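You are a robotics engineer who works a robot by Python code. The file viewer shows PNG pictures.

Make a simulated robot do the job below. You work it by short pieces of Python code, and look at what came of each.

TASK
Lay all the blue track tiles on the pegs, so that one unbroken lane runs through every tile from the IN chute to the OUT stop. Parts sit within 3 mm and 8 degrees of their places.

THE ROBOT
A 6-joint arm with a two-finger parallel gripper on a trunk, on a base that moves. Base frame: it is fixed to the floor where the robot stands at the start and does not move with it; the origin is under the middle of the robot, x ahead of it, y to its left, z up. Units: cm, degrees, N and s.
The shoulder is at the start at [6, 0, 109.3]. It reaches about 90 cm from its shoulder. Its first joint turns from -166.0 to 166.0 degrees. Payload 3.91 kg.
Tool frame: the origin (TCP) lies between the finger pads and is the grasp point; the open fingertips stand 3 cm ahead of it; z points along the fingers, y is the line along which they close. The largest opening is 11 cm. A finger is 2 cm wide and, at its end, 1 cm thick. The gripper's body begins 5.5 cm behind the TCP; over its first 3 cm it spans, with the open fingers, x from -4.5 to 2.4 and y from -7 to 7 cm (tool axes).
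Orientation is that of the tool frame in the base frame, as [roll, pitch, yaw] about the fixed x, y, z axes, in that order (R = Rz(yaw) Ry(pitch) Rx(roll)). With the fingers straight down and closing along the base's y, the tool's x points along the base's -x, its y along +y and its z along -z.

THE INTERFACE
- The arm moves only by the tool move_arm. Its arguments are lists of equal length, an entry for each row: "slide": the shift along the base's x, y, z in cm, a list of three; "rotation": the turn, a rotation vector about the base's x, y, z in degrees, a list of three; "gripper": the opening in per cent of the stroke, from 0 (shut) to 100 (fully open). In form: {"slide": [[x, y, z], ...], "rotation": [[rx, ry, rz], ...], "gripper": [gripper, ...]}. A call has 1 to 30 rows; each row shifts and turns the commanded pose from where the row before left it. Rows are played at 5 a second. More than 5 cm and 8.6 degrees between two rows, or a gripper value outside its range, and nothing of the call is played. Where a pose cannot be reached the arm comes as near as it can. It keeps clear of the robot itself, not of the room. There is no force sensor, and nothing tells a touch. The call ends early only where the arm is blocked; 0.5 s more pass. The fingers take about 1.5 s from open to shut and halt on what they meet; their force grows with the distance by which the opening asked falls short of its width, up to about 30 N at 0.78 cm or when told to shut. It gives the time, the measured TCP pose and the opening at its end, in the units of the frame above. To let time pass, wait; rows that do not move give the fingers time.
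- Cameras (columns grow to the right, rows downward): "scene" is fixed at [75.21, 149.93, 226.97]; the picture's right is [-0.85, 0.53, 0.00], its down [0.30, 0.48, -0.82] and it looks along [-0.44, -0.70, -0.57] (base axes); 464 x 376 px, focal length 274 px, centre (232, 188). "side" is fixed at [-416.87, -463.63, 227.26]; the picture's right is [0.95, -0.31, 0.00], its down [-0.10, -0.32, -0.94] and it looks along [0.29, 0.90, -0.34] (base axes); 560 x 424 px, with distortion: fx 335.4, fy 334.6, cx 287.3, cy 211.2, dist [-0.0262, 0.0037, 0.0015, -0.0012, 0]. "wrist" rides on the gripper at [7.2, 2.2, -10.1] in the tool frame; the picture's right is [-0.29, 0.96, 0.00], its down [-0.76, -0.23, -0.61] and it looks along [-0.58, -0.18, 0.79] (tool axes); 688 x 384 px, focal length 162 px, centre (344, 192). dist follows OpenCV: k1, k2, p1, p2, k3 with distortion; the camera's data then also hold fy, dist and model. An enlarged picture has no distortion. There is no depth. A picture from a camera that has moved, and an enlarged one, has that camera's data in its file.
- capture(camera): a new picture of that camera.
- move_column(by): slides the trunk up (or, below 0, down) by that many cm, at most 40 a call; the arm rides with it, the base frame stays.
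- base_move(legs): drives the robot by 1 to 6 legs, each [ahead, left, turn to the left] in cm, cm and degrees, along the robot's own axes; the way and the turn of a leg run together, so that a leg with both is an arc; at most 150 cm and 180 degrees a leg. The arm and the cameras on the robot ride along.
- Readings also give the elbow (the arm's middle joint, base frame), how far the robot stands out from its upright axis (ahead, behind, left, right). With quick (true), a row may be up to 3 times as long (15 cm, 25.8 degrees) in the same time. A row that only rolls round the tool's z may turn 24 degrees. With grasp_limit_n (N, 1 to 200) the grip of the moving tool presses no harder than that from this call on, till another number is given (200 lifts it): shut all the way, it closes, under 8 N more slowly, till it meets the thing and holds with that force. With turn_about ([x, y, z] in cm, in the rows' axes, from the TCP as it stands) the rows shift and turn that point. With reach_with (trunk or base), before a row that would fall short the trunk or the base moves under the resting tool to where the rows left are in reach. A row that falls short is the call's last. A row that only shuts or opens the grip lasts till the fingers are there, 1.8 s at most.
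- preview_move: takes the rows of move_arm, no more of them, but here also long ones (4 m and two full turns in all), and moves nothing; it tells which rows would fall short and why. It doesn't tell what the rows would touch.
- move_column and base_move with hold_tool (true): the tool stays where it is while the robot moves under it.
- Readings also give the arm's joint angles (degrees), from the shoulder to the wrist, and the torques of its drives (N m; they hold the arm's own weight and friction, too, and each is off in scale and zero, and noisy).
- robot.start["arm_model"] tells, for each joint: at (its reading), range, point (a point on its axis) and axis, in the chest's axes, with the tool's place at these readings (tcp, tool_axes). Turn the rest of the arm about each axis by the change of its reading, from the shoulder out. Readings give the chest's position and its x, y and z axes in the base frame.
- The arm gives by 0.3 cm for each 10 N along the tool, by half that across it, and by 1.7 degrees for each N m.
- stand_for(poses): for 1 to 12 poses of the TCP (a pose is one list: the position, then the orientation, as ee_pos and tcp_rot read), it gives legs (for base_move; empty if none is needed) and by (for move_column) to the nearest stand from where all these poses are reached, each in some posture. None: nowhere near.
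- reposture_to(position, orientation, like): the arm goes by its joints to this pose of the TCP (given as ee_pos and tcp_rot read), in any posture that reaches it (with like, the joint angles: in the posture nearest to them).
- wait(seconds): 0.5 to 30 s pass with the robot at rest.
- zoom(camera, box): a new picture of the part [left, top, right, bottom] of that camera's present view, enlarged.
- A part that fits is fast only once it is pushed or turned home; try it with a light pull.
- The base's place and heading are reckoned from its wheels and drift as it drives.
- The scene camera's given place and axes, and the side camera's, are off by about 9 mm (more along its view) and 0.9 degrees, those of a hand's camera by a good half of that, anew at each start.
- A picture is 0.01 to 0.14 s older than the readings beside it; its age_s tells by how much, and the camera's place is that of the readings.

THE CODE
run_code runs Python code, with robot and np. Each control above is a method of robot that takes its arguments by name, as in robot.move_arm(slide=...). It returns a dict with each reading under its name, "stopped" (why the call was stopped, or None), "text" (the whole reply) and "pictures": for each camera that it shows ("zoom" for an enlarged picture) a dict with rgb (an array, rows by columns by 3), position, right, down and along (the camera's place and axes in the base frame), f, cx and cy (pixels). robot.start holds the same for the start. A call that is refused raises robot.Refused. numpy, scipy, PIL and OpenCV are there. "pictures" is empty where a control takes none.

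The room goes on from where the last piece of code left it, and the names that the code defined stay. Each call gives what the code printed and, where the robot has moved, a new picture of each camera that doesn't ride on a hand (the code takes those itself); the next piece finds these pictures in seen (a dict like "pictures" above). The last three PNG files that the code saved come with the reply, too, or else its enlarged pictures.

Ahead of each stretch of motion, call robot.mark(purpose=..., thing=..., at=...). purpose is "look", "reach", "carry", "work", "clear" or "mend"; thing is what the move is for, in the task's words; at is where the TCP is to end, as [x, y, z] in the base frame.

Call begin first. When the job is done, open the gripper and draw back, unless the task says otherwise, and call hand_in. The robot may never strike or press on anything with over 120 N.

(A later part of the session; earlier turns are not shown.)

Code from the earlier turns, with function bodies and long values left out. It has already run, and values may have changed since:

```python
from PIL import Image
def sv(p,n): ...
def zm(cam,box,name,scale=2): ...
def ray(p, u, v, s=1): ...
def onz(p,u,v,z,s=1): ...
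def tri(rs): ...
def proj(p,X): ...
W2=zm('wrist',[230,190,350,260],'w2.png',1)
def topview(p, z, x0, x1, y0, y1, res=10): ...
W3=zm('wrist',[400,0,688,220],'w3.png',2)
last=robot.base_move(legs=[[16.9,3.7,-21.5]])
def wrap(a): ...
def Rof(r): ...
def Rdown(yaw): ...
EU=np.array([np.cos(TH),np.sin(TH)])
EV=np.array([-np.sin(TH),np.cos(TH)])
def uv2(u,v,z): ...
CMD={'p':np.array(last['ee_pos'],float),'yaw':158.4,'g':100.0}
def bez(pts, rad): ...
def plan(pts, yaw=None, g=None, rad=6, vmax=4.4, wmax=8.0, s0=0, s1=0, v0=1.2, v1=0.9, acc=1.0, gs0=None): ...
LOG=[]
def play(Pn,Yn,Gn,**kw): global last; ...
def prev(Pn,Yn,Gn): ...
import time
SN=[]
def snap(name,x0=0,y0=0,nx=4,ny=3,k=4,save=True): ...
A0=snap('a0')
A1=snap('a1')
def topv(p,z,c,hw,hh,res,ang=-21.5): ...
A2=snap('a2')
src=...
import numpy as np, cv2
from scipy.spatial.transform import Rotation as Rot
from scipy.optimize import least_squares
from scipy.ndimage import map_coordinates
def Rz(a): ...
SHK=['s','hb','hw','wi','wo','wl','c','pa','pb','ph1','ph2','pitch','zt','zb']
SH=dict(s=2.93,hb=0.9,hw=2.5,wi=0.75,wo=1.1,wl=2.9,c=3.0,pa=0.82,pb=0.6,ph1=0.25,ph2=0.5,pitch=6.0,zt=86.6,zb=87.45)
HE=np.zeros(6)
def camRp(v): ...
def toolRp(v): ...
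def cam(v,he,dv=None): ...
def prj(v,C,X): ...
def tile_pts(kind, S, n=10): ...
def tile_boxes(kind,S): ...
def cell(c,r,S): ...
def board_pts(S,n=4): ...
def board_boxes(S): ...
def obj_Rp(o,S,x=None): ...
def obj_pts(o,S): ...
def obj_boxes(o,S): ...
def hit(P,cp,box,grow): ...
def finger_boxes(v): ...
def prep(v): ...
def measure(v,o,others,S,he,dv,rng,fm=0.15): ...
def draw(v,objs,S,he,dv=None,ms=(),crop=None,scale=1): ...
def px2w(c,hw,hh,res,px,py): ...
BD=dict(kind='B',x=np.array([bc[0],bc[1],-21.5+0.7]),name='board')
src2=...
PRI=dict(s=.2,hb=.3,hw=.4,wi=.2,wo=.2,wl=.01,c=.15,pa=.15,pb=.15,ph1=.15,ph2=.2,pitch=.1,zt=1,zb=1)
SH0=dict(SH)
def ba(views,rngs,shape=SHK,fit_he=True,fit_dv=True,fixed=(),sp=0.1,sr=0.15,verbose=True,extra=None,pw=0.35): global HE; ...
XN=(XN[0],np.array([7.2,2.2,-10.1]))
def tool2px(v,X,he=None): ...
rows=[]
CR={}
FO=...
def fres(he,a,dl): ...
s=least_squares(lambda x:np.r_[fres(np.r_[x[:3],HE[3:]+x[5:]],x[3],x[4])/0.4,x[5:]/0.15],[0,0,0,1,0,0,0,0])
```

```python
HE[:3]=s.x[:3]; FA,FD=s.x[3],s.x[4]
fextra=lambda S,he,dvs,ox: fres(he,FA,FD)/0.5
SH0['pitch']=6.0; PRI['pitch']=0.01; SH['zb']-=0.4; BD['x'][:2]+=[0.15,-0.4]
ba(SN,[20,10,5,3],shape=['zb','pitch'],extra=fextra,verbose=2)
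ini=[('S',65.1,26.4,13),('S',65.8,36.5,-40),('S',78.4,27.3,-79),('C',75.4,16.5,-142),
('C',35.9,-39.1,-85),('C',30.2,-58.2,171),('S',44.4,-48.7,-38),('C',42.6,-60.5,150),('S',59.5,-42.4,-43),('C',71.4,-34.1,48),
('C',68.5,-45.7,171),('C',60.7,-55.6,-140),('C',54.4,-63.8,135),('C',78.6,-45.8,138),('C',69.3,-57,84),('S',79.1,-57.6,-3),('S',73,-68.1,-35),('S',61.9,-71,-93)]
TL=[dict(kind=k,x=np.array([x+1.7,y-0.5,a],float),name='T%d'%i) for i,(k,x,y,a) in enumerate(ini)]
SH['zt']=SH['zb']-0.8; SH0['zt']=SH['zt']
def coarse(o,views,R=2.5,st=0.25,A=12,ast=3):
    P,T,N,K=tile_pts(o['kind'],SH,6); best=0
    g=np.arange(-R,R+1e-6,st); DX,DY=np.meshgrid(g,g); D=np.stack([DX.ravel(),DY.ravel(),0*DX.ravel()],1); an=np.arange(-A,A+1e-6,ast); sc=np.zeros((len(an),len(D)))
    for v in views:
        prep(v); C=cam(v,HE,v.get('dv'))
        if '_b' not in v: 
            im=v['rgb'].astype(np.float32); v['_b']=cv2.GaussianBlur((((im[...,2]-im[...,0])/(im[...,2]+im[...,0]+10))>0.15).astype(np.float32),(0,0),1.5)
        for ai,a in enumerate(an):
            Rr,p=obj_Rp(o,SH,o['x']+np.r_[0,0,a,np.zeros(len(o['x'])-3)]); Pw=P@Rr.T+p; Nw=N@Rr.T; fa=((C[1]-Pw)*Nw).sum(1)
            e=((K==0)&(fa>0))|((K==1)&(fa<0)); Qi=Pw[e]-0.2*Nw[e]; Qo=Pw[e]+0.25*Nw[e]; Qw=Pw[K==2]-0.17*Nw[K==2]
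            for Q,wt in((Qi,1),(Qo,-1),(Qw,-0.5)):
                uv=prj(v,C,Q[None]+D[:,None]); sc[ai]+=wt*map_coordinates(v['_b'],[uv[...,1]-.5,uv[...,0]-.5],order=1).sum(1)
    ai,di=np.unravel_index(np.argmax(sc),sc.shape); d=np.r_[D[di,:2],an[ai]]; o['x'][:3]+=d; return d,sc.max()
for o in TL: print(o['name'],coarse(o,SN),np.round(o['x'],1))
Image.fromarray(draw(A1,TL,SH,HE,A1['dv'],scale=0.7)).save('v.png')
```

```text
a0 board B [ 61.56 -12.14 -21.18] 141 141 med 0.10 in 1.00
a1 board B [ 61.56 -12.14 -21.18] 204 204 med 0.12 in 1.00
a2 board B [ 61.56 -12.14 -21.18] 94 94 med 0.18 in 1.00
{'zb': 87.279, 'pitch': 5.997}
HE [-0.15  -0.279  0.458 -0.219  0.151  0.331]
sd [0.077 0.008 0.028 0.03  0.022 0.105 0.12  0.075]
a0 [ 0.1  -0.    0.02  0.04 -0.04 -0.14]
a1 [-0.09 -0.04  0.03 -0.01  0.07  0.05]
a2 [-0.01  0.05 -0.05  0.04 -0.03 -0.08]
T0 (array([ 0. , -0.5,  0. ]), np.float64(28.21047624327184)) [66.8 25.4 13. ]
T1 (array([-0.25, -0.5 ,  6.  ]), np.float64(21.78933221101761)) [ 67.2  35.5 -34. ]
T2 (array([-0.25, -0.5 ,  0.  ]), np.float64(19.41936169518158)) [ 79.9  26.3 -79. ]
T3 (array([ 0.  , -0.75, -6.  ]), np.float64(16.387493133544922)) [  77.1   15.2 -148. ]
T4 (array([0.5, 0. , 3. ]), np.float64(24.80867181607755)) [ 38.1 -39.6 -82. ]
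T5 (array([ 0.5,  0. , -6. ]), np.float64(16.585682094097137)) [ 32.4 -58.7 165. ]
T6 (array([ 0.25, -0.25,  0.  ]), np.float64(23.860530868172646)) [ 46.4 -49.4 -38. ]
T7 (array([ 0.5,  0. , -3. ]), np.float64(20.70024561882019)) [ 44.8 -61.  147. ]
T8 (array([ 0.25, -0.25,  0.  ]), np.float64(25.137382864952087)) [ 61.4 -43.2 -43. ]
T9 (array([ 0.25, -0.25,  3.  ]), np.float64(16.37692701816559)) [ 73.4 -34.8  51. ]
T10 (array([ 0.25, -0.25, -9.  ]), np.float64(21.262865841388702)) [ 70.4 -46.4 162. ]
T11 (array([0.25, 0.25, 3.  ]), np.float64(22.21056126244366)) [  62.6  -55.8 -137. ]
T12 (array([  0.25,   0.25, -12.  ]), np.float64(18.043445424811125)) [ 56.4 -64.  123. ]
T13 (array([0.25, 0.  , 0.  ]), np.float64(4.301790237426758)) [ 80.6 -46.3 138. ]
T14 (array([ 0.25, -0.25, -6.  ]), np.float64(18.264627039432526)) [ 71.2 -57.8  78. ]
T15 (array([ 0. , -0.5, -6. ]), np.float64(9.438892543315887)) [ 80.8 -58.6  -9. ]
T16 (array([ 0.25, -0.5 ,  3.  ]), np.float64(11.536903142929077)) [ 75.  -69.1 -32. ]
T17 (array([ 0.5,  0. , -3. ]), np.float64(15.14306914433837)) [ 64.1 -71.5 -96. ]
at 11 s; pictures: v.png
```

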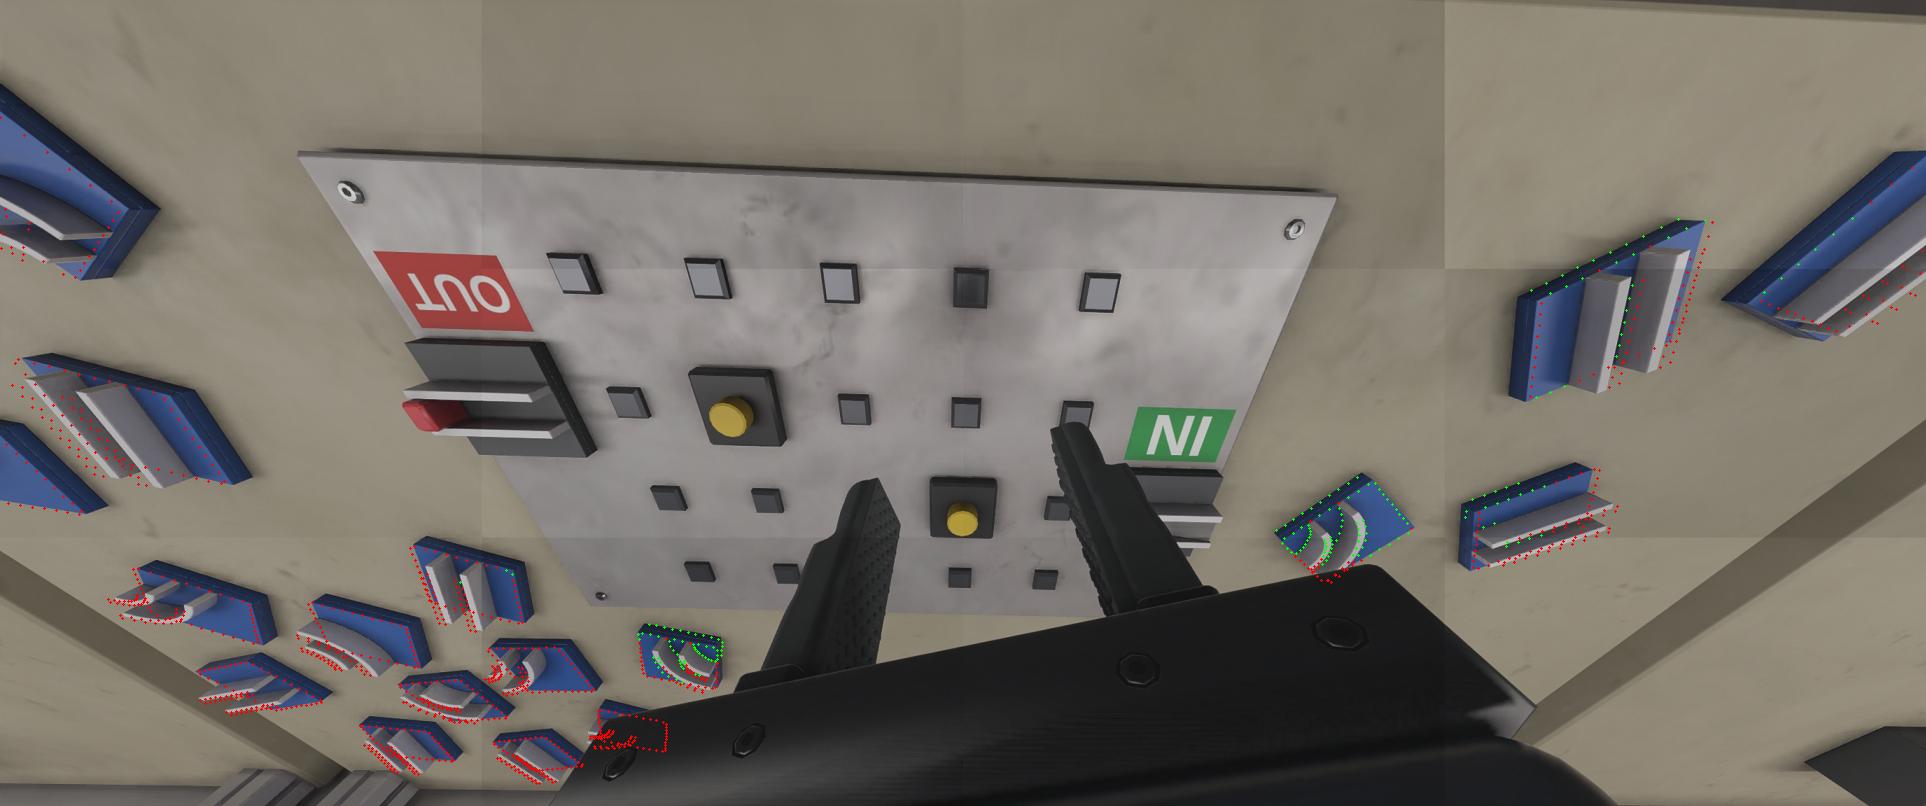

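```python
src=src.replace('(dist<45)','(dist<80)'); _keep=(SH,HE); exec(src); SH,HE=_keep
SH['zt']-=0.2; SH['hw']=2.4
A0['objs']=[BD]+[TL[i] for i in(4,5,6,7,8,10,11)]
A1['objs']=[BD]+[TL[i] for i in(0,1,2,3,4,6,8,9,10,11,12,14,15,16,17)]
A2['objs']=[BD]+[TL[i] for i in(0,1,2,3)]
t=time.time()
ba(SN,[12,8,5],shape=['zt','hw','hb'],fit_he=False,fit_dv=False,fixed=[BD],verbose=1)
ba(SN,[5,3,3],shape=[k for k in SHK if k!='wl'],extra=fextra,verbose=2)
print(time.time()-t)
Image.fromarray(draw(A2,[BD]+TL[:4],SH,HE,A2['dv'],crop=(1000,380,1950,950),scale=1.6)).save('v.png')
Image.fromarray(draw(A0,[BD]+TL[4:],SH,HE,A0['dv'],crop=(700,150,1650,950),scale=1.5)).save('v2.png')
```

```text
{'zt': 86.126, 'hw': 2.354, 'hb': 0.949}
a0 board B [ 61.54 -12.14 -21.15] 233 233 med 0.08 in 1.00
a0 T4 C [ 38.06 -39.79 -81.97] 69 70 med 0.10 in 0.86
a0 T5 C [ 32.3  -59.12 163.77] 97 97 med 0.10 in 1.00
a0 T6 S [ 46.44 -49.65 -38.71] 99 101 med 0.10 in 0.93
a0 T7 C [ 44.73 -61.49 146.32] 94 94 med 0.13 in 0.99
a0 T8 S [ 61.55 -43.36 -42.74] 105 105 med 0.14 in 0.91
a0 T10 C [ 70.66 -46.68 159.67] 75 76 med 0.21 in 0.99
a0 T11 C [  62.9   -56.3  -136.58] 93 97 med 0.15 in 1.00
a1 board B [ 61.54 -12.14 -21.15] 205 205 med 0.10 in 1.00
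a1 T0 S [67.   25.56 13.12] 111 111 med 0.22 in 0.96
a1 T1 S [ 67.46  35.85 -36.12] 52 55 med 0.17 in 0.98
a1 T2 S [ 80.25  26.45 -77.76] 94 94 med 0.18 in 1.00
a1 T3 C [  77.27   15.58 -146.34] 85 85 med 0.18 in 1.00
a1 T4 C [ 38.06 -39.79 -81.97] 48 50 med 0.28 in 1.00
a1 T6 S [ 46.44 -49.65 -38.71] 93 93 med 0.19 in 1.00
a1 T8 S [ 61.55 -43.36 -42.74] 111 111 med 0.20 in 0.95
a1 T9 C [ 73.53 -35.13  54.25] 103 104 med 0.25 in 1.00
a1 T10 C [ 70.66 -46.68 159.67] 100 100 med 0.21 in 1.00
a1 T11 C [  62.9   -56.3  -136.58] 96 96 med 0.23 in 1.00
a1 T12 C [ 56.61 -64.63 124.78] 98 98 med 0.21 in 0.99
a1 T14 C [ 71.4  -58.35  79.01] 97 97 med 0.25 in 1.00
a1 T15 S [ 81.16 -59.26 -10.06] 85 86 med 0.23 in 1.00
a1 T16 S [ 75.17 -69.74 -29.6 ] 96 97 med 0.19 in 1.00
a1 T17 S [ 64.15 -72.32 -96.08] 112 112 med 0.20 in 0.99
a2 board B [ 61.54 -12.14 -21.15] 110 110 med 0.09 in 1.00
a2 T0 S [67.   25.56 13.12] 81 81 med 0.08 in 1.00
a2 T1 S [ 67.46  35.85 -36.12] 90 97 med 0.20 in 1.00
a2 T2 S [ 80.25  26.45 -77.76] 33 33 med 0.35 in 1.00
a2 T3 C [  77.27   15.58 -146.34] 50 51 med 0.14 in 0.98
{'s': 2.938, 'hb': 0.955, 'hw': 2.345, 'wi': 0.748, 'wo': 1.148, 'c': 3.017, 'pa': 0.798, 'pb': 0.623, 'ph1': 0.336, 'ph2': 0.522, 'pitch': 5.998, 'zt': 86.101, 'zb': 87.259}
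HE [-0.157 -0.285  0.452 -0.241  0.187  0.323]
sd [0.008 0.012 0.013 0.006 0.007 0.038 0.01  0.084 0.039 0.058 0.008 0.075
 0.073 0.023 0.024 0.02  0.084 0.099 0.071]
a0 [ 0.12 -0.01  0.01  0.01 -0.01 -0.11]
a1 [-0.12 -0.05  0.02 -0.    0.06  0.09]
a2 [ 0.    0.07 -0.03  0.08 -0.03 -0.16]
10.78140640258789
at 11 s; pictures: v.png, v2.png
```

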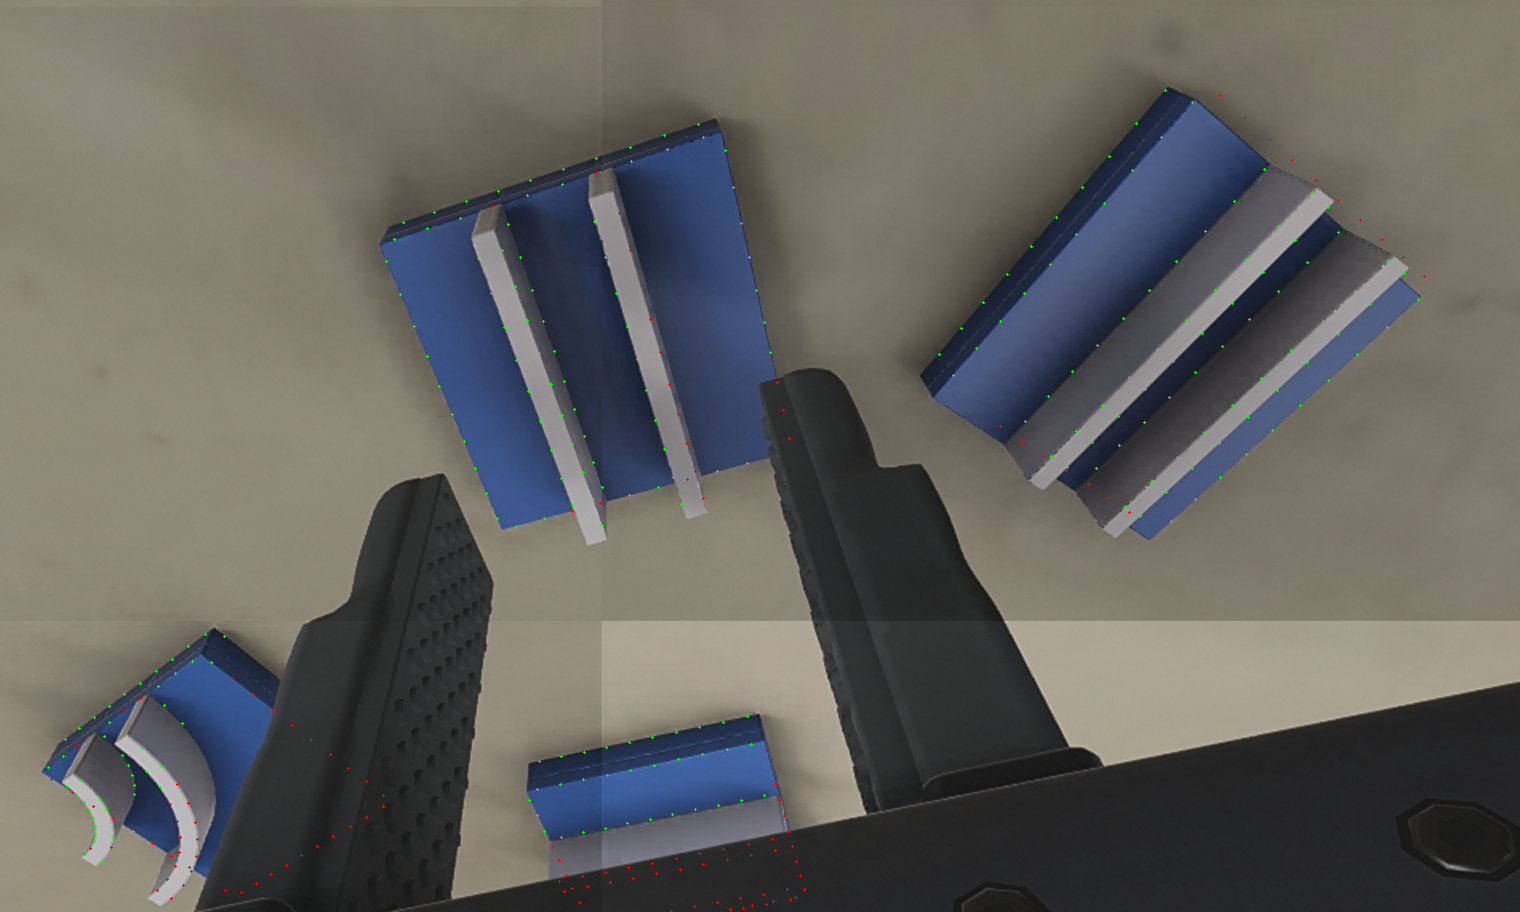

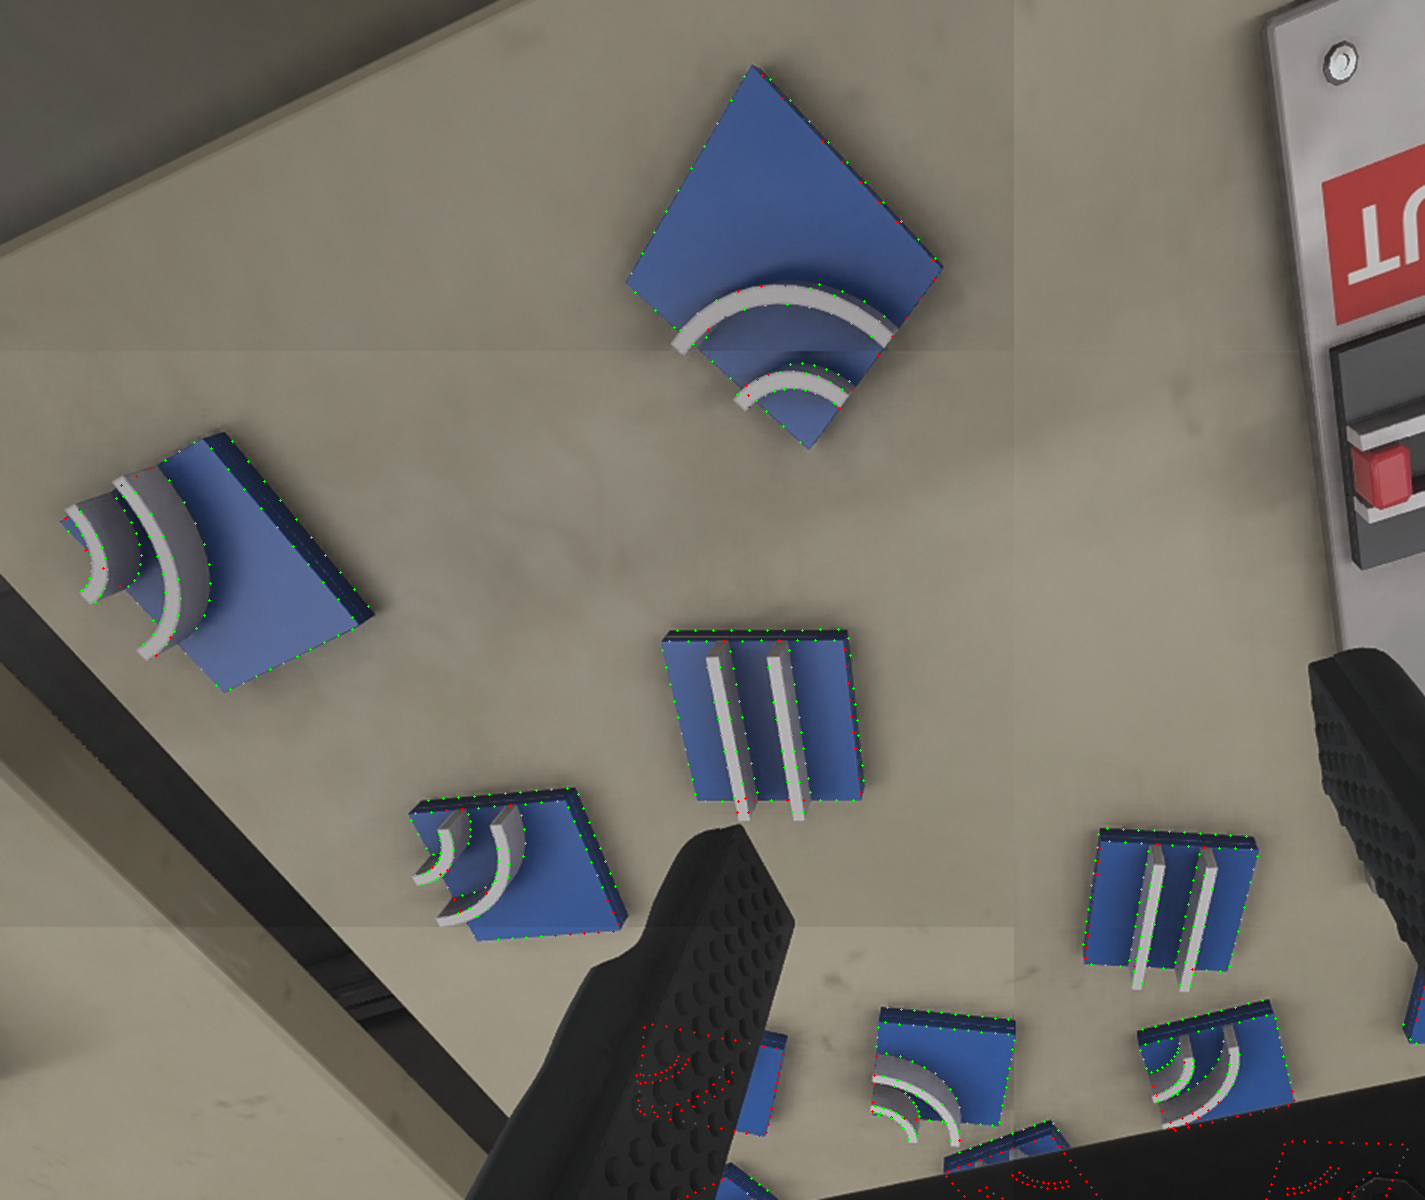

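```python
SH['c']=3.0; SH['pitch']=6.0
ba([A1,A2],[16,8,3],shape=[],fit_he=False,fit_dv=False,fixed=[BD]+[o for o in TL if o is not TL[1]],verbose=0); print(TL[1]['x'],TL[1]['q'])
def toolest(v):
    Rt,pt=toolRp(v); d=v.get('dv',np.zeros(6)); return Rot.from_rotvec(np.radians(d[3:])).as_matrix()@Rt,pt+d[:3]
def yawof(R): return np.degrees(np.arctan2(R[1,0],R[0,0]))
def report(v):
    R,p=toolest(v); print(v['name'],'est-cmd',np.round(p-v['cmd']['p'],2),round(wrap(yawof(R)-v['cmd']['yaw']),2),'tilt',np.round(np.degrees(R[:2,2]),2),'| read-cmd',np.round(v['ee']-v['cmd']['p'],2),'cam-cmd',np.round(toolRp(v)[1]-v['cmd']['p'],2))
for v in SN: report(v)
TIP=0.25
def grasp_pose(o):
    x=o['x']; z=SH['zt']+SH['hb']+TIP+3
    if o['kind']=='S': return np.array([x[0],x[1],z]),x[2]
    a=np.radians(x[2]+45); return np.array([x[0]+1.378*np.cos(a),x[1]+1.378*np.sin(a),z]),x[2]+135
def near(a,ref,per=180): return ref+(a-ref+per/2)%per-per/2
def grip(g,**kw):
    play(np.array([CMD['p'],CMD['p']]),np.array([CMD['yaw']]*2),np.array([CMD['g'],g]),**kw)
gp,gy=grasp_pose(TL[0]); gy=near(gy,CMD['yaw'])
R,p=toolest(A2); tgt=CMD['p']+gp-p; ty=CMD['yaw']+wrap(gy-yawof(R)); print(gp,gy,tgt,ty)
robot.mark(purpose='reach',thing='straight blue track tile',at=gp.round(1).tolist())
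pl=plan([np.r_[tgt[:2],93],tgt],yaw=ty,rad=1,s1=2,v1=0.6,acc=0.6); play(*pl)
grip(0,grasp_limit_n=20)
A3=snap('a3'); Image.fromarray(A3['rgb'][400:1000,900:1900]).save('v.png')
```

```text
[ 67.65803585  35.70841985 -36.15131489] (96, 96, 0.21743797645035473, 1.0)
a0 est-cmd [ 0.12  0.18 -0.01] -0.18 tilt [ 0.02 -0.05] | read-cmd [0.18 0.13 0.  ] cam-cmd [ 0.01  0.19 -0.03]
a1 est-cmd [0.06 0.21 0.02] -0.11 tilt [-0.15 -0.05] | read-cmd [0.05 0.13 0.  ] cam-cmd [0.18 0.26 0.  ]
a2 est-cmd [0.1  0.12 0.08] 0.01 tilt [-0.11  0.05] | read-cmd [0.07 0.22 0.07] cam-cmd [0.1  0.05 0.1 ]
[67.0003157  25.56237298 90.30614213] 193.11715569718416 [66.89952618 25.44325438 90.22855609] 193.10381959370102
n 4 t 12.4 cmd [66.9  25.44 90.23] -166.9 meas [67.03, 25.53, 90.27] [-180.0, -0.2, -166.8] w 4.24 q [-53.4, 52.1, 0.0, 75.9, 0.1, 52.0, 18.6]
n 1 t 13.6 cmd [66.9  25.44 90.23] -166.9 meas [67.04, 25.48, 90.26] [179.8, -0.1, -166.8] w 2.25 q [-53.2, 52.0, 0.0, 76.1, 0.4, 51.7, 18.3]
at 14 s; pictures: scene, side, v.png
```

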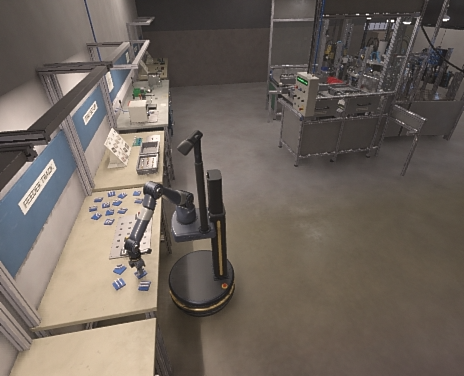

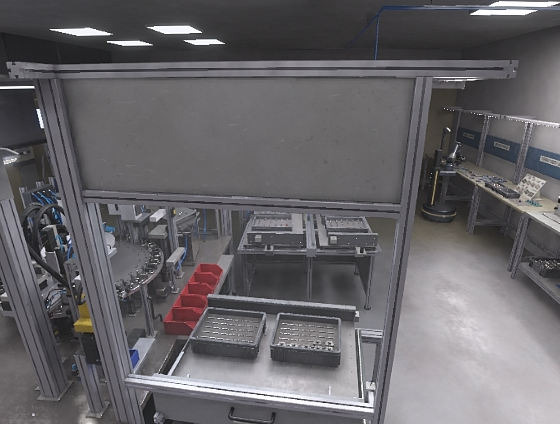

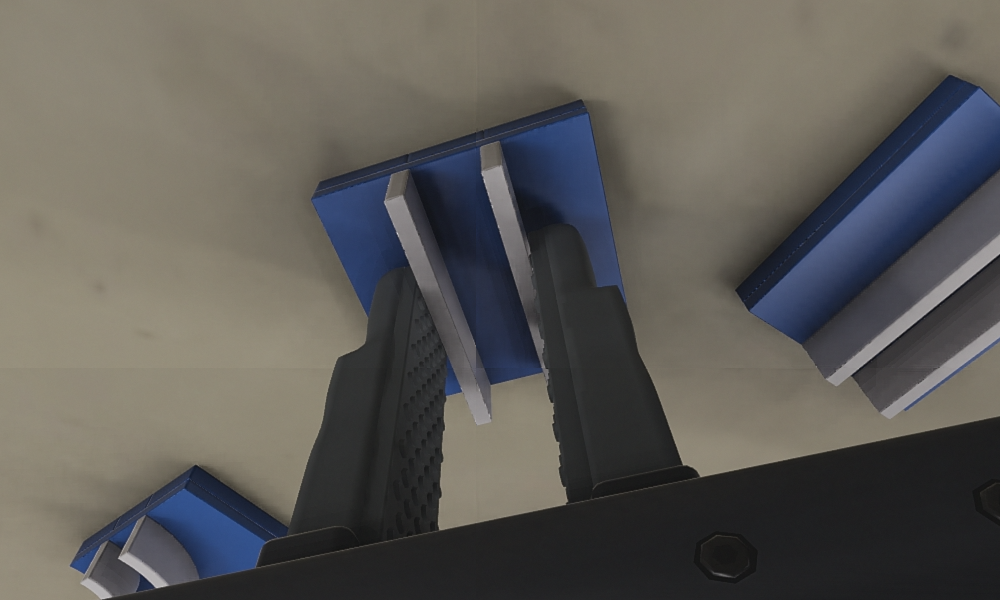

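```python
off=np.array([0.10,0.16,0.03]); CMD['p']=CMD['p']+off; CMD['yaw']-=0.1
for v in SN: v['cmd']=dict(v['cmd'],p=v['cmd']['p']+off,yaw=v['cmd']['yaw']-0.1)
PATH=[(1,-1),(1,0),(0,0),(0,1),(0,2),(0,3),(0,4),(1,4),(1,3),(1,2),(2,2),(2,1),(2,0),(3,0),(3,1),(3,2),(3,3),(3,4),(2,4),(2,5)]
SIDE={(-1,0):0,(0,-1):1,(1,0):2,(0,1):3}; NEED={}
for a,b,c in zip(PATH,PATH[1:],PATH[2:]):
    s1,s2=SIDE[a[0]-b[0],a[1]-b[1]],SIDE[c[0]-b[0],c[1]-b[1]]
    NEED[b]=('S',90*(s1%2)) if (s1-s2)%2==0 else ('C',90*(s1 if (s1+1)%4==s2 else s2))
print(NEED)
def cell_pose(cr):
    R,p=obj_Rp(BD,SH); return p+R@cell(*cr,SH),BD['x'][2]+NEED[cr][1]
def statics(excl=None): return [BD]+[o for o in TL if o is not excl]
def locate(v,held=None,rngs=(10,5,3),use=None,sp=0.15):
    # pose of this view against the things that stand still
    C=cam(v,HE); v['dv']=np.zeros(6)
    v['objs']=[o for o in (use or statics(held)) if o is BD or (np.linalg.norm(o['x'][:2]-C[1][:2])<35 and 'q' in o)]
    v['occ']=[o for o in statics(held) if not any(o is q for q in v['objs'])]+([v['held']] if v.get('held') else [])
    ba([v],rngs,shape=[],fit_he=False,fixed=v['objs'],verbose=0,sp=sp,sr=0.25)
def held_guess(v,kind,H):
    R,p=toolest(v); Ro=R@H[0]; po=p+R@H[1]; yw=yawof(Ro); rv=np.degrees(Rot.from_matrix(Ro@Rz(yw).T).as_rotvec())
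    return dict(kind=kind,free=True,name='held',x=np.array([po[0],po[1],yw,po[2],rv[0],rv[1]]))
def fit_held(v,h,rngs=(12,6,3,3)):
    keep=v.get('objs'),v.get('occ'); v['objs']=[h]; v['occ']=[]
    ba([v],rngs,shape=[],fit_he=False,fit_dv=False,verbose=0); v['objs'],v['occ']=keep
    R,p=toolest(v); Ro,po=obj_Rp(h,SH); return R.T@Ro,R.T@(po-p)
def showH(H,h): print('in hand',np.round(H[1],2),'yaw',round(yawof(H[0]),2),'tilt',np.round(np.degrees(H[0][:2,2]),2),'q',np.round(h['q'],2))
def after_grip(v,o):
    h=dict(kind=o['kind'],free=True,name='held',x=np.r_[o['x'][:3],SH['zt'],0,0]); v['held']=h
    locate(v,o); report(v); H=fit_held(v,h); showH(H,h); print('  tile moved',np.round(h['x'][:3]-o['x'][:3],2),'z',round(h['x'][3]-SH['zt'],2)); return H
def tool_for(cr,H,kind,ref):
    p,a=cell_pose(cr); ty=near(a+yawof(H[0]),ref,180 if kind=='S' else 360)
    return p-Rdown(ty)@H[1],ty
H=after_grip(A3,TL[0])
tp,ty=tool_for((3,1),H,'S',CMD['yaw']); print(tp,ty,yawof(Rdown(ty)@H[0]))
def transfer(tp,ty,zend,g=None,ztop=97.0,up=3.0,via=None):
    p0=CMD['p']; pts=[np.r_[p0[:2],ztop]]+([] if via is None else via)+[np.r_[tp[:2],ztop],np.r_[tp[:2],zend]]
    r0=ztop-p0[2]-up; r1=min(ztop-zend,3.5)
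    return plan(pts,yaw=ty,g=g,rad=[(r0,9)]+[12]*(len(pts)-3)+[(9,r1)],s0=up,s1=ztop-zend-r1+0.5)
robot.mark(purpose='carry',thing='straight blue track tile',at=tp.round(1).tolist())
pl=transfer(tp,ty,tp[2]+3.0); print(np.round(pl[0],1),np.round(pl[1],0)); play(*pl)
A4=snap('a4')
def at_hover(v,o,H,cr):
    v['dv']=np.zeros(6); v['held']=held_guess(v,o['kind'],H); fit_held(v,v['held'])
    H=fit_held(v,v['held'],(3,)); locate(v,o); v['held']=h=held_guess(v,o['kind'],H); H=fit_held(v,h,(3,)); report(v); showH(H,h)
    p,a=cell_pose(cr); e=h['x'][:2]-p[:2]; eb=Rz(-BD['x'][2])[:2,:2]@e
    print('  off peg (board axes)',np.round(eb,3),'yaw',round(near(h['x'][2]-a,0),2),'height',round(h['x'][3]-p[2],2),'tilt',np.round(h['x'][4:],2),'board q',np.round(BD['q'],2))
    return H,h
H,h=at_hover(A4,TL[0],H,(3,1))
Image.fromarray(draw(A4,[BD,h],SH,HE,A4['dv'],crop=(600,100,2400,1000),scale=1)).save('v.png')
```

```text
{(1, 0): ('C', 0), (0, 0): ('C', 180), (0, 1): ('S', 90), (0, 2): ('S', 90), (0, 3): ('S', 90), (0, 4): ('C', 90), (1, 4): ('C', 0), (1, 3): ('S', 90), (1, 2): ('C', 180), (2, 2): ('C', 0), (2, 1): ('S', 90), (2, 0): ('C', 180), (3, 0): ('C', 270), (3, 1): ('S', 90), (3, 2): ('S', 90), (3, 3): ('S', 90), (3, 4): ('C', 0), (2, 4): ('C', 180)}
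a3 est-cmd [ 0.   -0.12  0.08] 0.21 tilt [-0.1   0.29] | read-cmd [ 0.04 -0.12  0.  ] cam-cmd [-0.15 -0.11  0.06]
in hand [-0.02  0.    4.24] yaw -179.95 tilt [-0.23  0.17] q [53.   58.    0.17  1.  ]
  tile moved [ 0.02 -0.05  0.05] z 0.0
[55.30121184 -3.31862838 91.49652079] 248.8993913867157 68.84933063774784
[[67.  25.6 90.3]
 [67.  25.6 91.8]
 [66.9 25.4 94.2]
 [66.  23.2 96.2]
 [64.5 19.5 96.9]
 [63.  15.8 97. ]
 [61.6 12.3 97. ]
 [60.2  8.9 97. ]
 [58.8  5.3 97. ]
 [57.4  1.7 96.9]
 [56.2 -1.  96.4]
 [55.5 -2.8 95.6]
 [55.3 -3.3 94.5]] [193. 193. 194. 198. 205. 212. 220. 227. 234. 241. 245. 248. 249.]
n 12 t 16.5 cmd [55.3  -3.32 94.5 ] -111.1 meas [55.07, -3.45, 94.41] [-180.0, -0.2, -111.1] w 2.25 q [-18.4, 26.4, 0.0, 115.2, -0.3, 38.3, -71.8]
a4 est-cmd [-0.1  -0.16 -0.04] 0.15 tilt [-0.06 -0.19] | read-cmd [-0.23 -0.13 -0.09] cam-cmd [-0.13 -0.2  -0.04]
in hand [-0.03  0.    4.25] yaw -179.98 tilt [-0.35  0.18] q [46.   58.    0.2   0.96]
  off peg (board axes) [-0.041 -0.2  ] yaw 0.18 height 2.95 tilt [-0.57  0.02] board q [1.54e+02 1.54e+02 7.00e-02 9.90e-01]
at 16 s; pictures: scene, side, v.png
```

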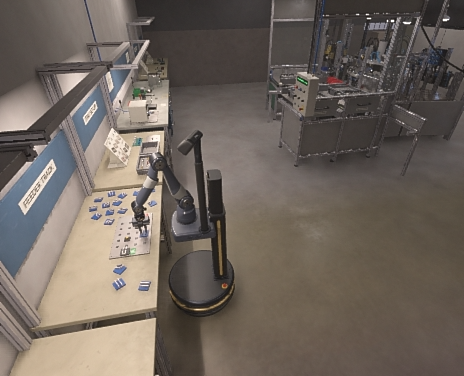

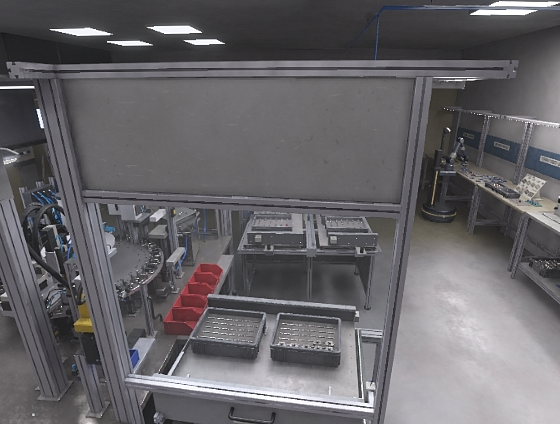

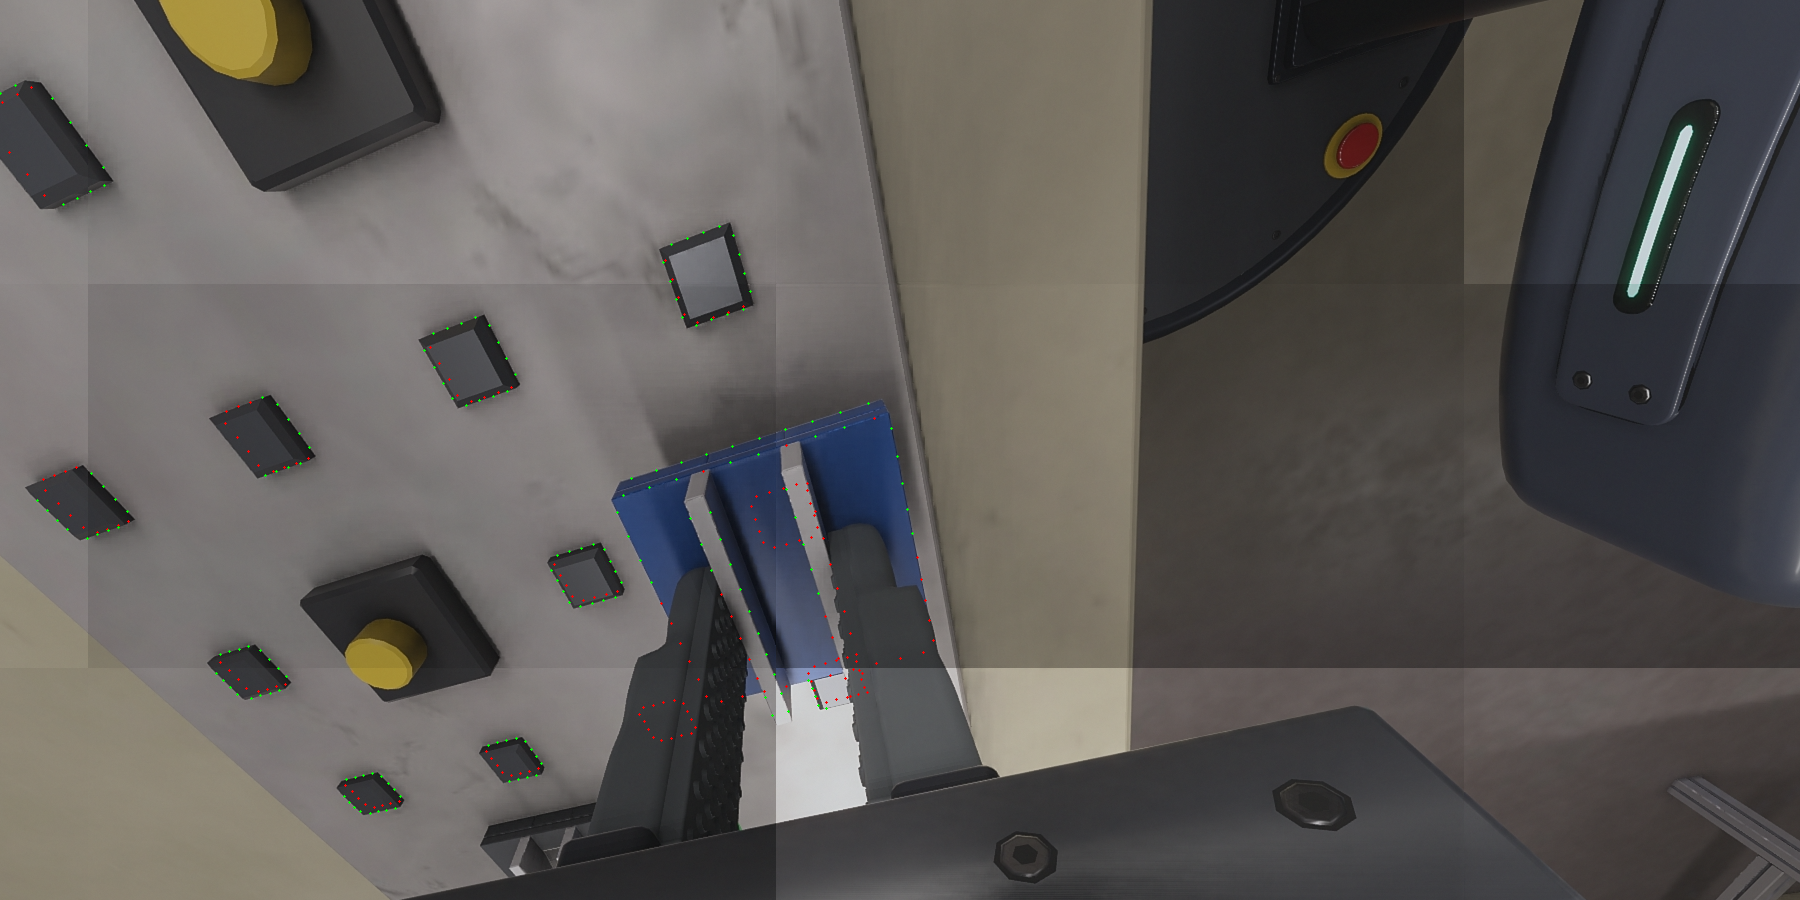

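```python
def lower(cr,h,gain=0.7,press=0.12,bias=(0,0),dz=None):
    p,a=cell_pose(cr); e=np.r_[h['x'][:2]-p[:2],h['x'][3]-p[2]]; ey=near(h['x'][2]-a,0)
    tgt=CMD['p']-e*[gain,gain,1]-[0,0,press]; b=np.r_[Rz(BD['x'][2])[:2,:2]@np.array(bias,float),0]
    p0=CMD['p']; y0=CMD['yaw']; y1=y0-ey*0.8; Ht=p0[2]-tgt[2]-press
    hs=[Ht,Ht-0.5,1.7,0.9,0.35,-press]; fr=[0,1,1,1,1,1]; bs=[0,1,1,0.8,0,0]
    Pn=np.array([np.r_[p0[:2]+(tgt[:2]-p0[:2])*f+b[:2]*k,tgt[2]+press+hh] for hh,f,k in zip(hs,fr,bs)])
    play(Pn,np.array([y0]+[y1]*5),np.array([CMD['g']]*6))
lower((3,1),h)
A5=snap('a5'); H,h=at_hover(A5,TL[0],H,(3,1)); print(last['joint torques'],LOG[-2]['joint torques'])
Image.fromarray(A5['rgb'][300:1000,800:1900]).save('v.png')
```

```text
n 5 t 17.7 cmd [55.38 -3.2  91.42] -111.2 meas [55.19, -3.57, 91.6] [179.9, -0.1, -111.1] w 2.25 q [-18.5, 31.4, 0.0, 115.6, -0.1, 32.9, -71.9]
a5 est-cmd [-0.05 -0.17  0.18] 0.25 tilt [-0.11 -0.18] | read-cmd [-0.19 -0.37  0.18] cam-cmd [-0.16 -0.29  0.14]
in hand [-0.03  0.    4.24] yaw -179.98 tilt [-0.19  0.16] q [49.   58.    0.19  0.96]
  off peg (board axes) [ 0.032 -0.048] yaw 0.14 height 0.11 tilt [-0.42  0.03] board q [1.47e+02 1.47e+02 9.00e-02 1.00e+00]
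[0.24, -10.16, 0.22, -2.01, -0.09, -0.11, 0.31] [-0.02, -10.7, 0.57, -3.42, -0.08, 0.04, 0.31]
at 18 s; pictures: scene, side, v.png
```

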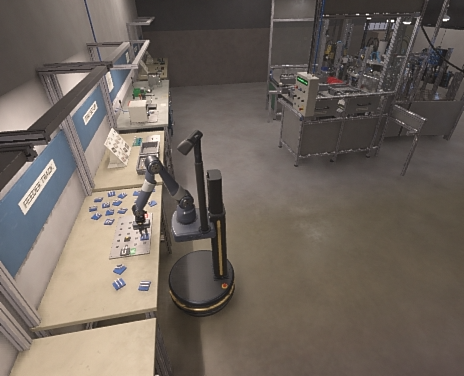

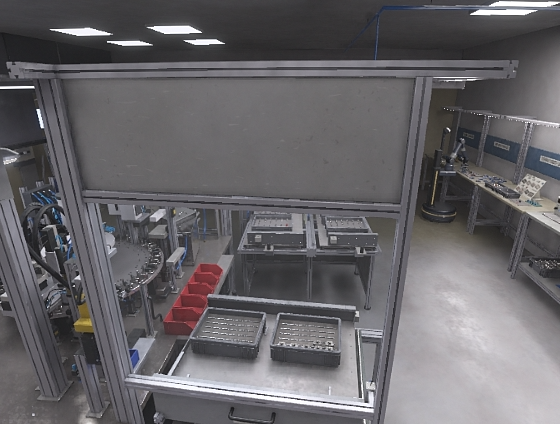

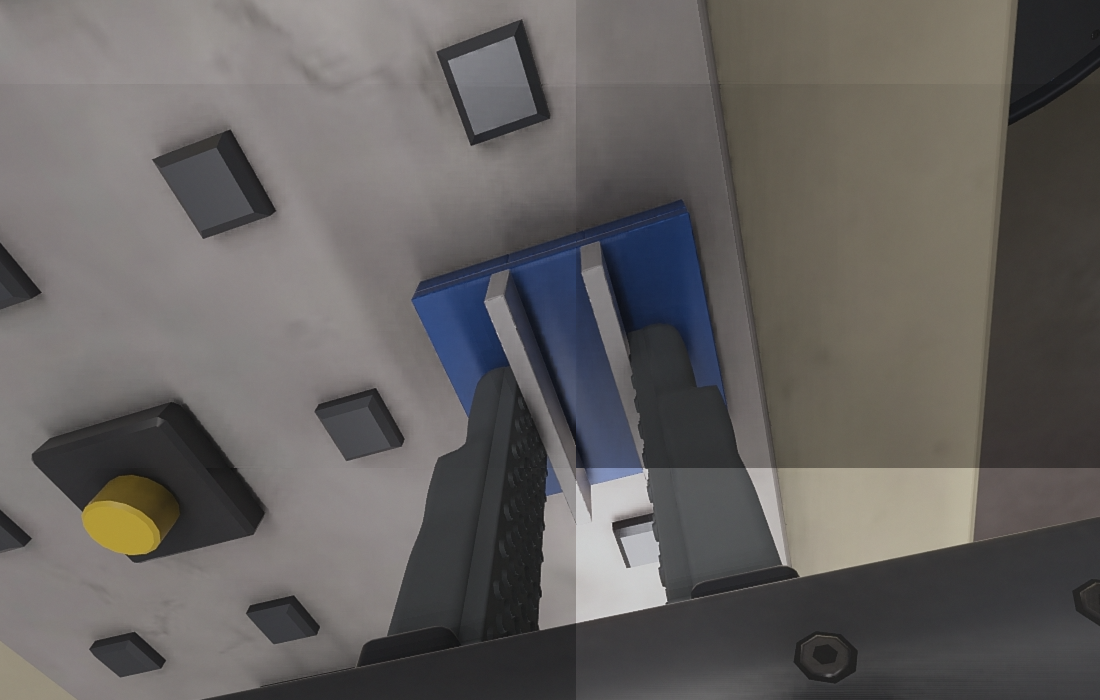

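```python
def fit_walls(v,cr,dz0=0):
    R,p=obj_Rp(BD,SH); c=p+R@cell(*cr,SH)
    o=dict(kind='S',free=True,x=np.array([c[0],c[1],BD['x'][2]+90,c[2]+dz0,0,0])); return o
for cr,vs in(((2,5),[A0,A1]),((1,-1),[A0,A2])):
    o=fit_walls(A0,cr)
    for rng in(8,4,3):
        ms=[(v,measure(v,o,[],SH,HE,v['dv'],rng)) for v in vs]
        def rs(x):
            oo=dict(o,x=np.r_[x[0],x[1],o['x'][2],x[2],0,0]); R,p=obj_Rp(oo,SH); P=tile_pts('S',SH)[0]@R.T+p
            return np.concatenate([((prj(v,cam(v,HE,v['dv']),P[m['I']])-m['uv'])*m['n']).sum(1)[m['K']==2] for v,m in ms]+[(Rz(-BD['x'][2])[:2,:2]@(x[:2]-o['x'][:2]))[1:]*10])
        s=least_squares(rs,o['x'][[0,1,3]],loss='cauchy'); o['x'][[0,1,3]]=s.x
    c=fit_walls(A0,cr)['x']; print(cr,np.round(Rz(-BD['x'][2])[:2,:2]@(o['x'][:2]-c[:2]),3),'dz',round(o['x'][3]-SH['zb'],3),len(s.fun),np.median(np.abs(s.fun)))
```

```text
(2, 5) [-0.023  0.   ] dz 0.079 80 0.11505123134106968
(1, -1) [0.001 0.   ] dz 0.029 55 0.1348385087003788
at 18 s; pictures: none, as the robot has not moved
```

```python
def nudge(ds,g=None):
    Pn=np.vstack([CMD['p'],CMD['p']+np.cumsum(np.array(ds,float),0)]); n=len(Pn)
    play(Pn,np.array([CMD['yaw']]*n),np.array([CMD['g']]+[CMD['g'] if g is None else g]*(n-1)))
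robot.mark(purpose='work',thing='straight blue track tile',at=(CMD['p']-[0,0,0.3]).round(1).tolist())
nudge([[0,0,-0.15],[0,0,-0.15]])
A6=snap('a6'); H,h=at_hover(A6,TL[0],H,(3,1)); print(last['joint torques'])
```

```text
n 2 t 18.3 cmd [55.38 -3.2  91.12] -111.2 meas [55.19, -3.57, 91.59] [-180.0, -0.1, -111.2] w 2.25 q [-18.5, 31.5, 0.0, 115.7, -0.2, 32.7, -71.8]
a6 est-cmd [-0.06 -0.18  0.41] 0.21 tilt [ 0.05 -0.14] | read-cmd [-0.19 -0.37  0.47] cam-cmd [-0.13 -0.18  0.26]
in hand [-0.03  0.01  4.23] yaw -179.98 tilt [-0.04 -0.1 ] q [50.   59.    0.19  0.98]
  off peg (board axes) [ 0.038 -0.051] yaw 0.1 height 0.04 tilt [-0.14  0.06] board q [1.52e+02 1.52e+02 1.10e-01 1.00e+00]
[-0.17, -7.03, 0.54, 0.35, -0.07, -0.07, 0.25]
at 18 s; pictures: scene, side
```

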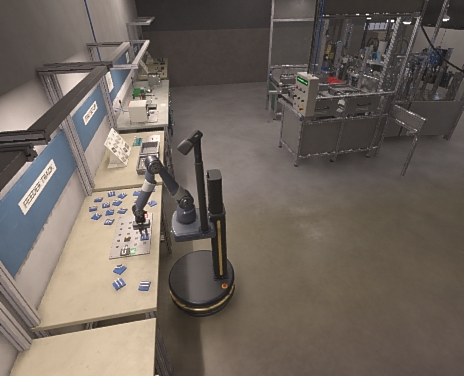

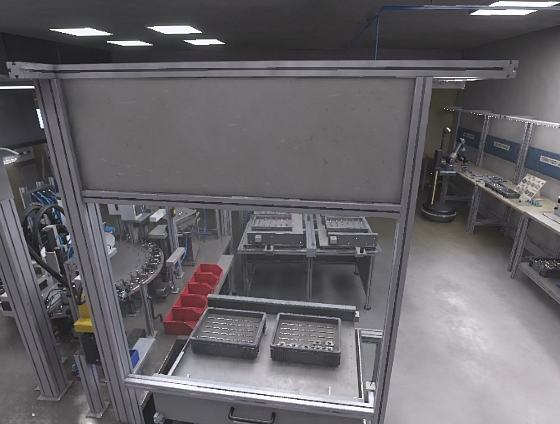

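```python
nudge([[0,0,0.3],[0,0,0.26]])
A7=snap('a7'); H,h=at_hover(A7,TL[0],H,(3,1)); print(last['joint torques'])
```

```text
n 2 t 19.2 cmd [55.38 -3.2  91.68] -111.2 meas [55.14, -3.39, 91.66] [-180.0, -0.2, -111.2] w 2.25 q [-18.7, 31.0, 0.0, 115.8, -0.4, 33.2, -71.5]
a7 est-cmd [-0.1  -0.13  0.01] 0.24 tilt [-0.05 -0.23] | read-cmd [-0.24 -0.19 -0.02] cam-cmd [-0.1  -0.13 -0.05]
in hand [-0.03  0.02  4.23] yaw -179.98 tilt [-0.07 -0.2 ] q [48.   57.    0.21  0.98]
  off peg (board axes) [-0.026 -0.029] yaw 0.13 height 0.2 tilt [-0.22  0.26] board q [1.43e+02 1.43e+02 8.00e-02 1.00e+00]
[1.0, -10.99, 0.82, -2.06, 0.03, 0.05, 0.16]
at 19 s; pictures: scene, side
```

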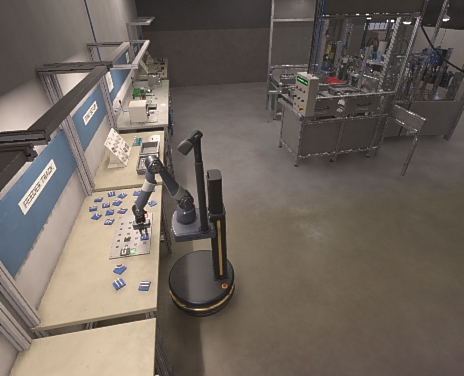

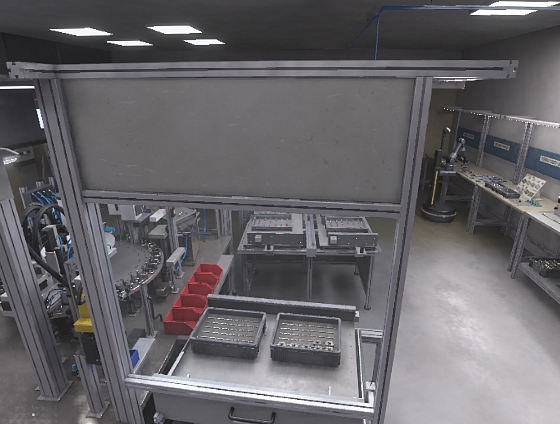

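```python
def onzv(v,px,py,z,s=1):
    R,p=cam(v,HE,v.get('dv')); d=R@np.array([(px/s-v['cx'])/v['f'],(py/s-v['cy'])/v['f'],1]); return p+d*(z-p[2])/d[2]
def touv(p): return np.array([p[:2]@EU,p[:2]@EV])
for v,q,sc in((A0,(532,362),2576/2752),(A0,(1240,18),2576/2752),(A2,(1525,322),1800/2752),(A4,(600+1139,100+500),1)):
    print('edge',touv(onzv(v,*q,SH['zt'],sc)).round(1))
for z in(86,88,90,92): print('chest',z,touv(onzv(A4,600+1500,100+400,z)).round(1), 'centre',touv(np.array(last['chest position'])).round(1))
for o in TL: print(o['name'],o['kind'],touv(o['x']).round(1),'r',round(np.linalg.norm(grasp_pose(o)[0][:2]-[23.1,-1.8]),1))
# bench leg from the start picture of the wrist camera
for q in((62,497),(118,502)): print('foot',touv(onz(W3,*q,0,2)).round(1))
for q in((431,160),(465,161),(500,162)): print('leg top',touv(onz(W2,*q,SH['zt']-3)).round(1),touv(onz(W2,*q,SH['zt']-6)).round(1))
print('corner',touv(onz(W2,397,200,SH['zt'])).round(1))
```

```text
edge [ 43.4 -50.3]
edge [ 43.2 -16.4]
edge [42.6 72.5]
edge [42.8 20.1]
chest 86 [33.6 20. ] centre [16.3  6.9]
chest 88 [35.5 18.9] centre [16.3  6.9]
chest 90 [37.4 17.8] centre [16.3  6.9]
chest 92 [39.3 16.7] centre [16.3  6.9]
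T0 S [53.  48.3] r 51.7
T1 S [49.9 58. ] r 58.2
T2 S [65. 54.] r 63.8
T3 C [66.2 42.8] r 56.2
T4 C [ 50.  -23.1] r 42.0
T5 C [ 51.7 -43.2] r 58.5
T6 S [ 61.4 -29.2] r 53.2
T7 C [ 64.1 -40.8] r 63.3
T8 S [ 73.2 -17.8] r 56.6
T9 C [81.3 -5.7] r 59.5
T10 C [ 82.9 -17.5] r 64.9
T11 C [ 79.2 -29.3] r 68.6
T12 C [ 76.4 -39.4] r 70.4
T13 C [ 91.9 -13.6] r 71.6
T14 C [ 87.8 -28.1] r 73.0
T15 S [ 97.2 -25.4] r 81.7
T16 S [ 95.5 -37.3] r 85.6
T17 S [ 86.2 -43.8] r 81.6
foot [ 47.2 -60.4]
foot [ 47.4 -48. ]
leg top [ 43.1 -49.1] [ 46.4 -49.9]
leg top [ 43.  -46.9] [ 46.3 -47.5]
leg top [ 42.9 -44.7] [ 46.2 -45.1]
corner [ 43.6 -50.7]
at 19 s; pictures: none, as the robot has not moved
```

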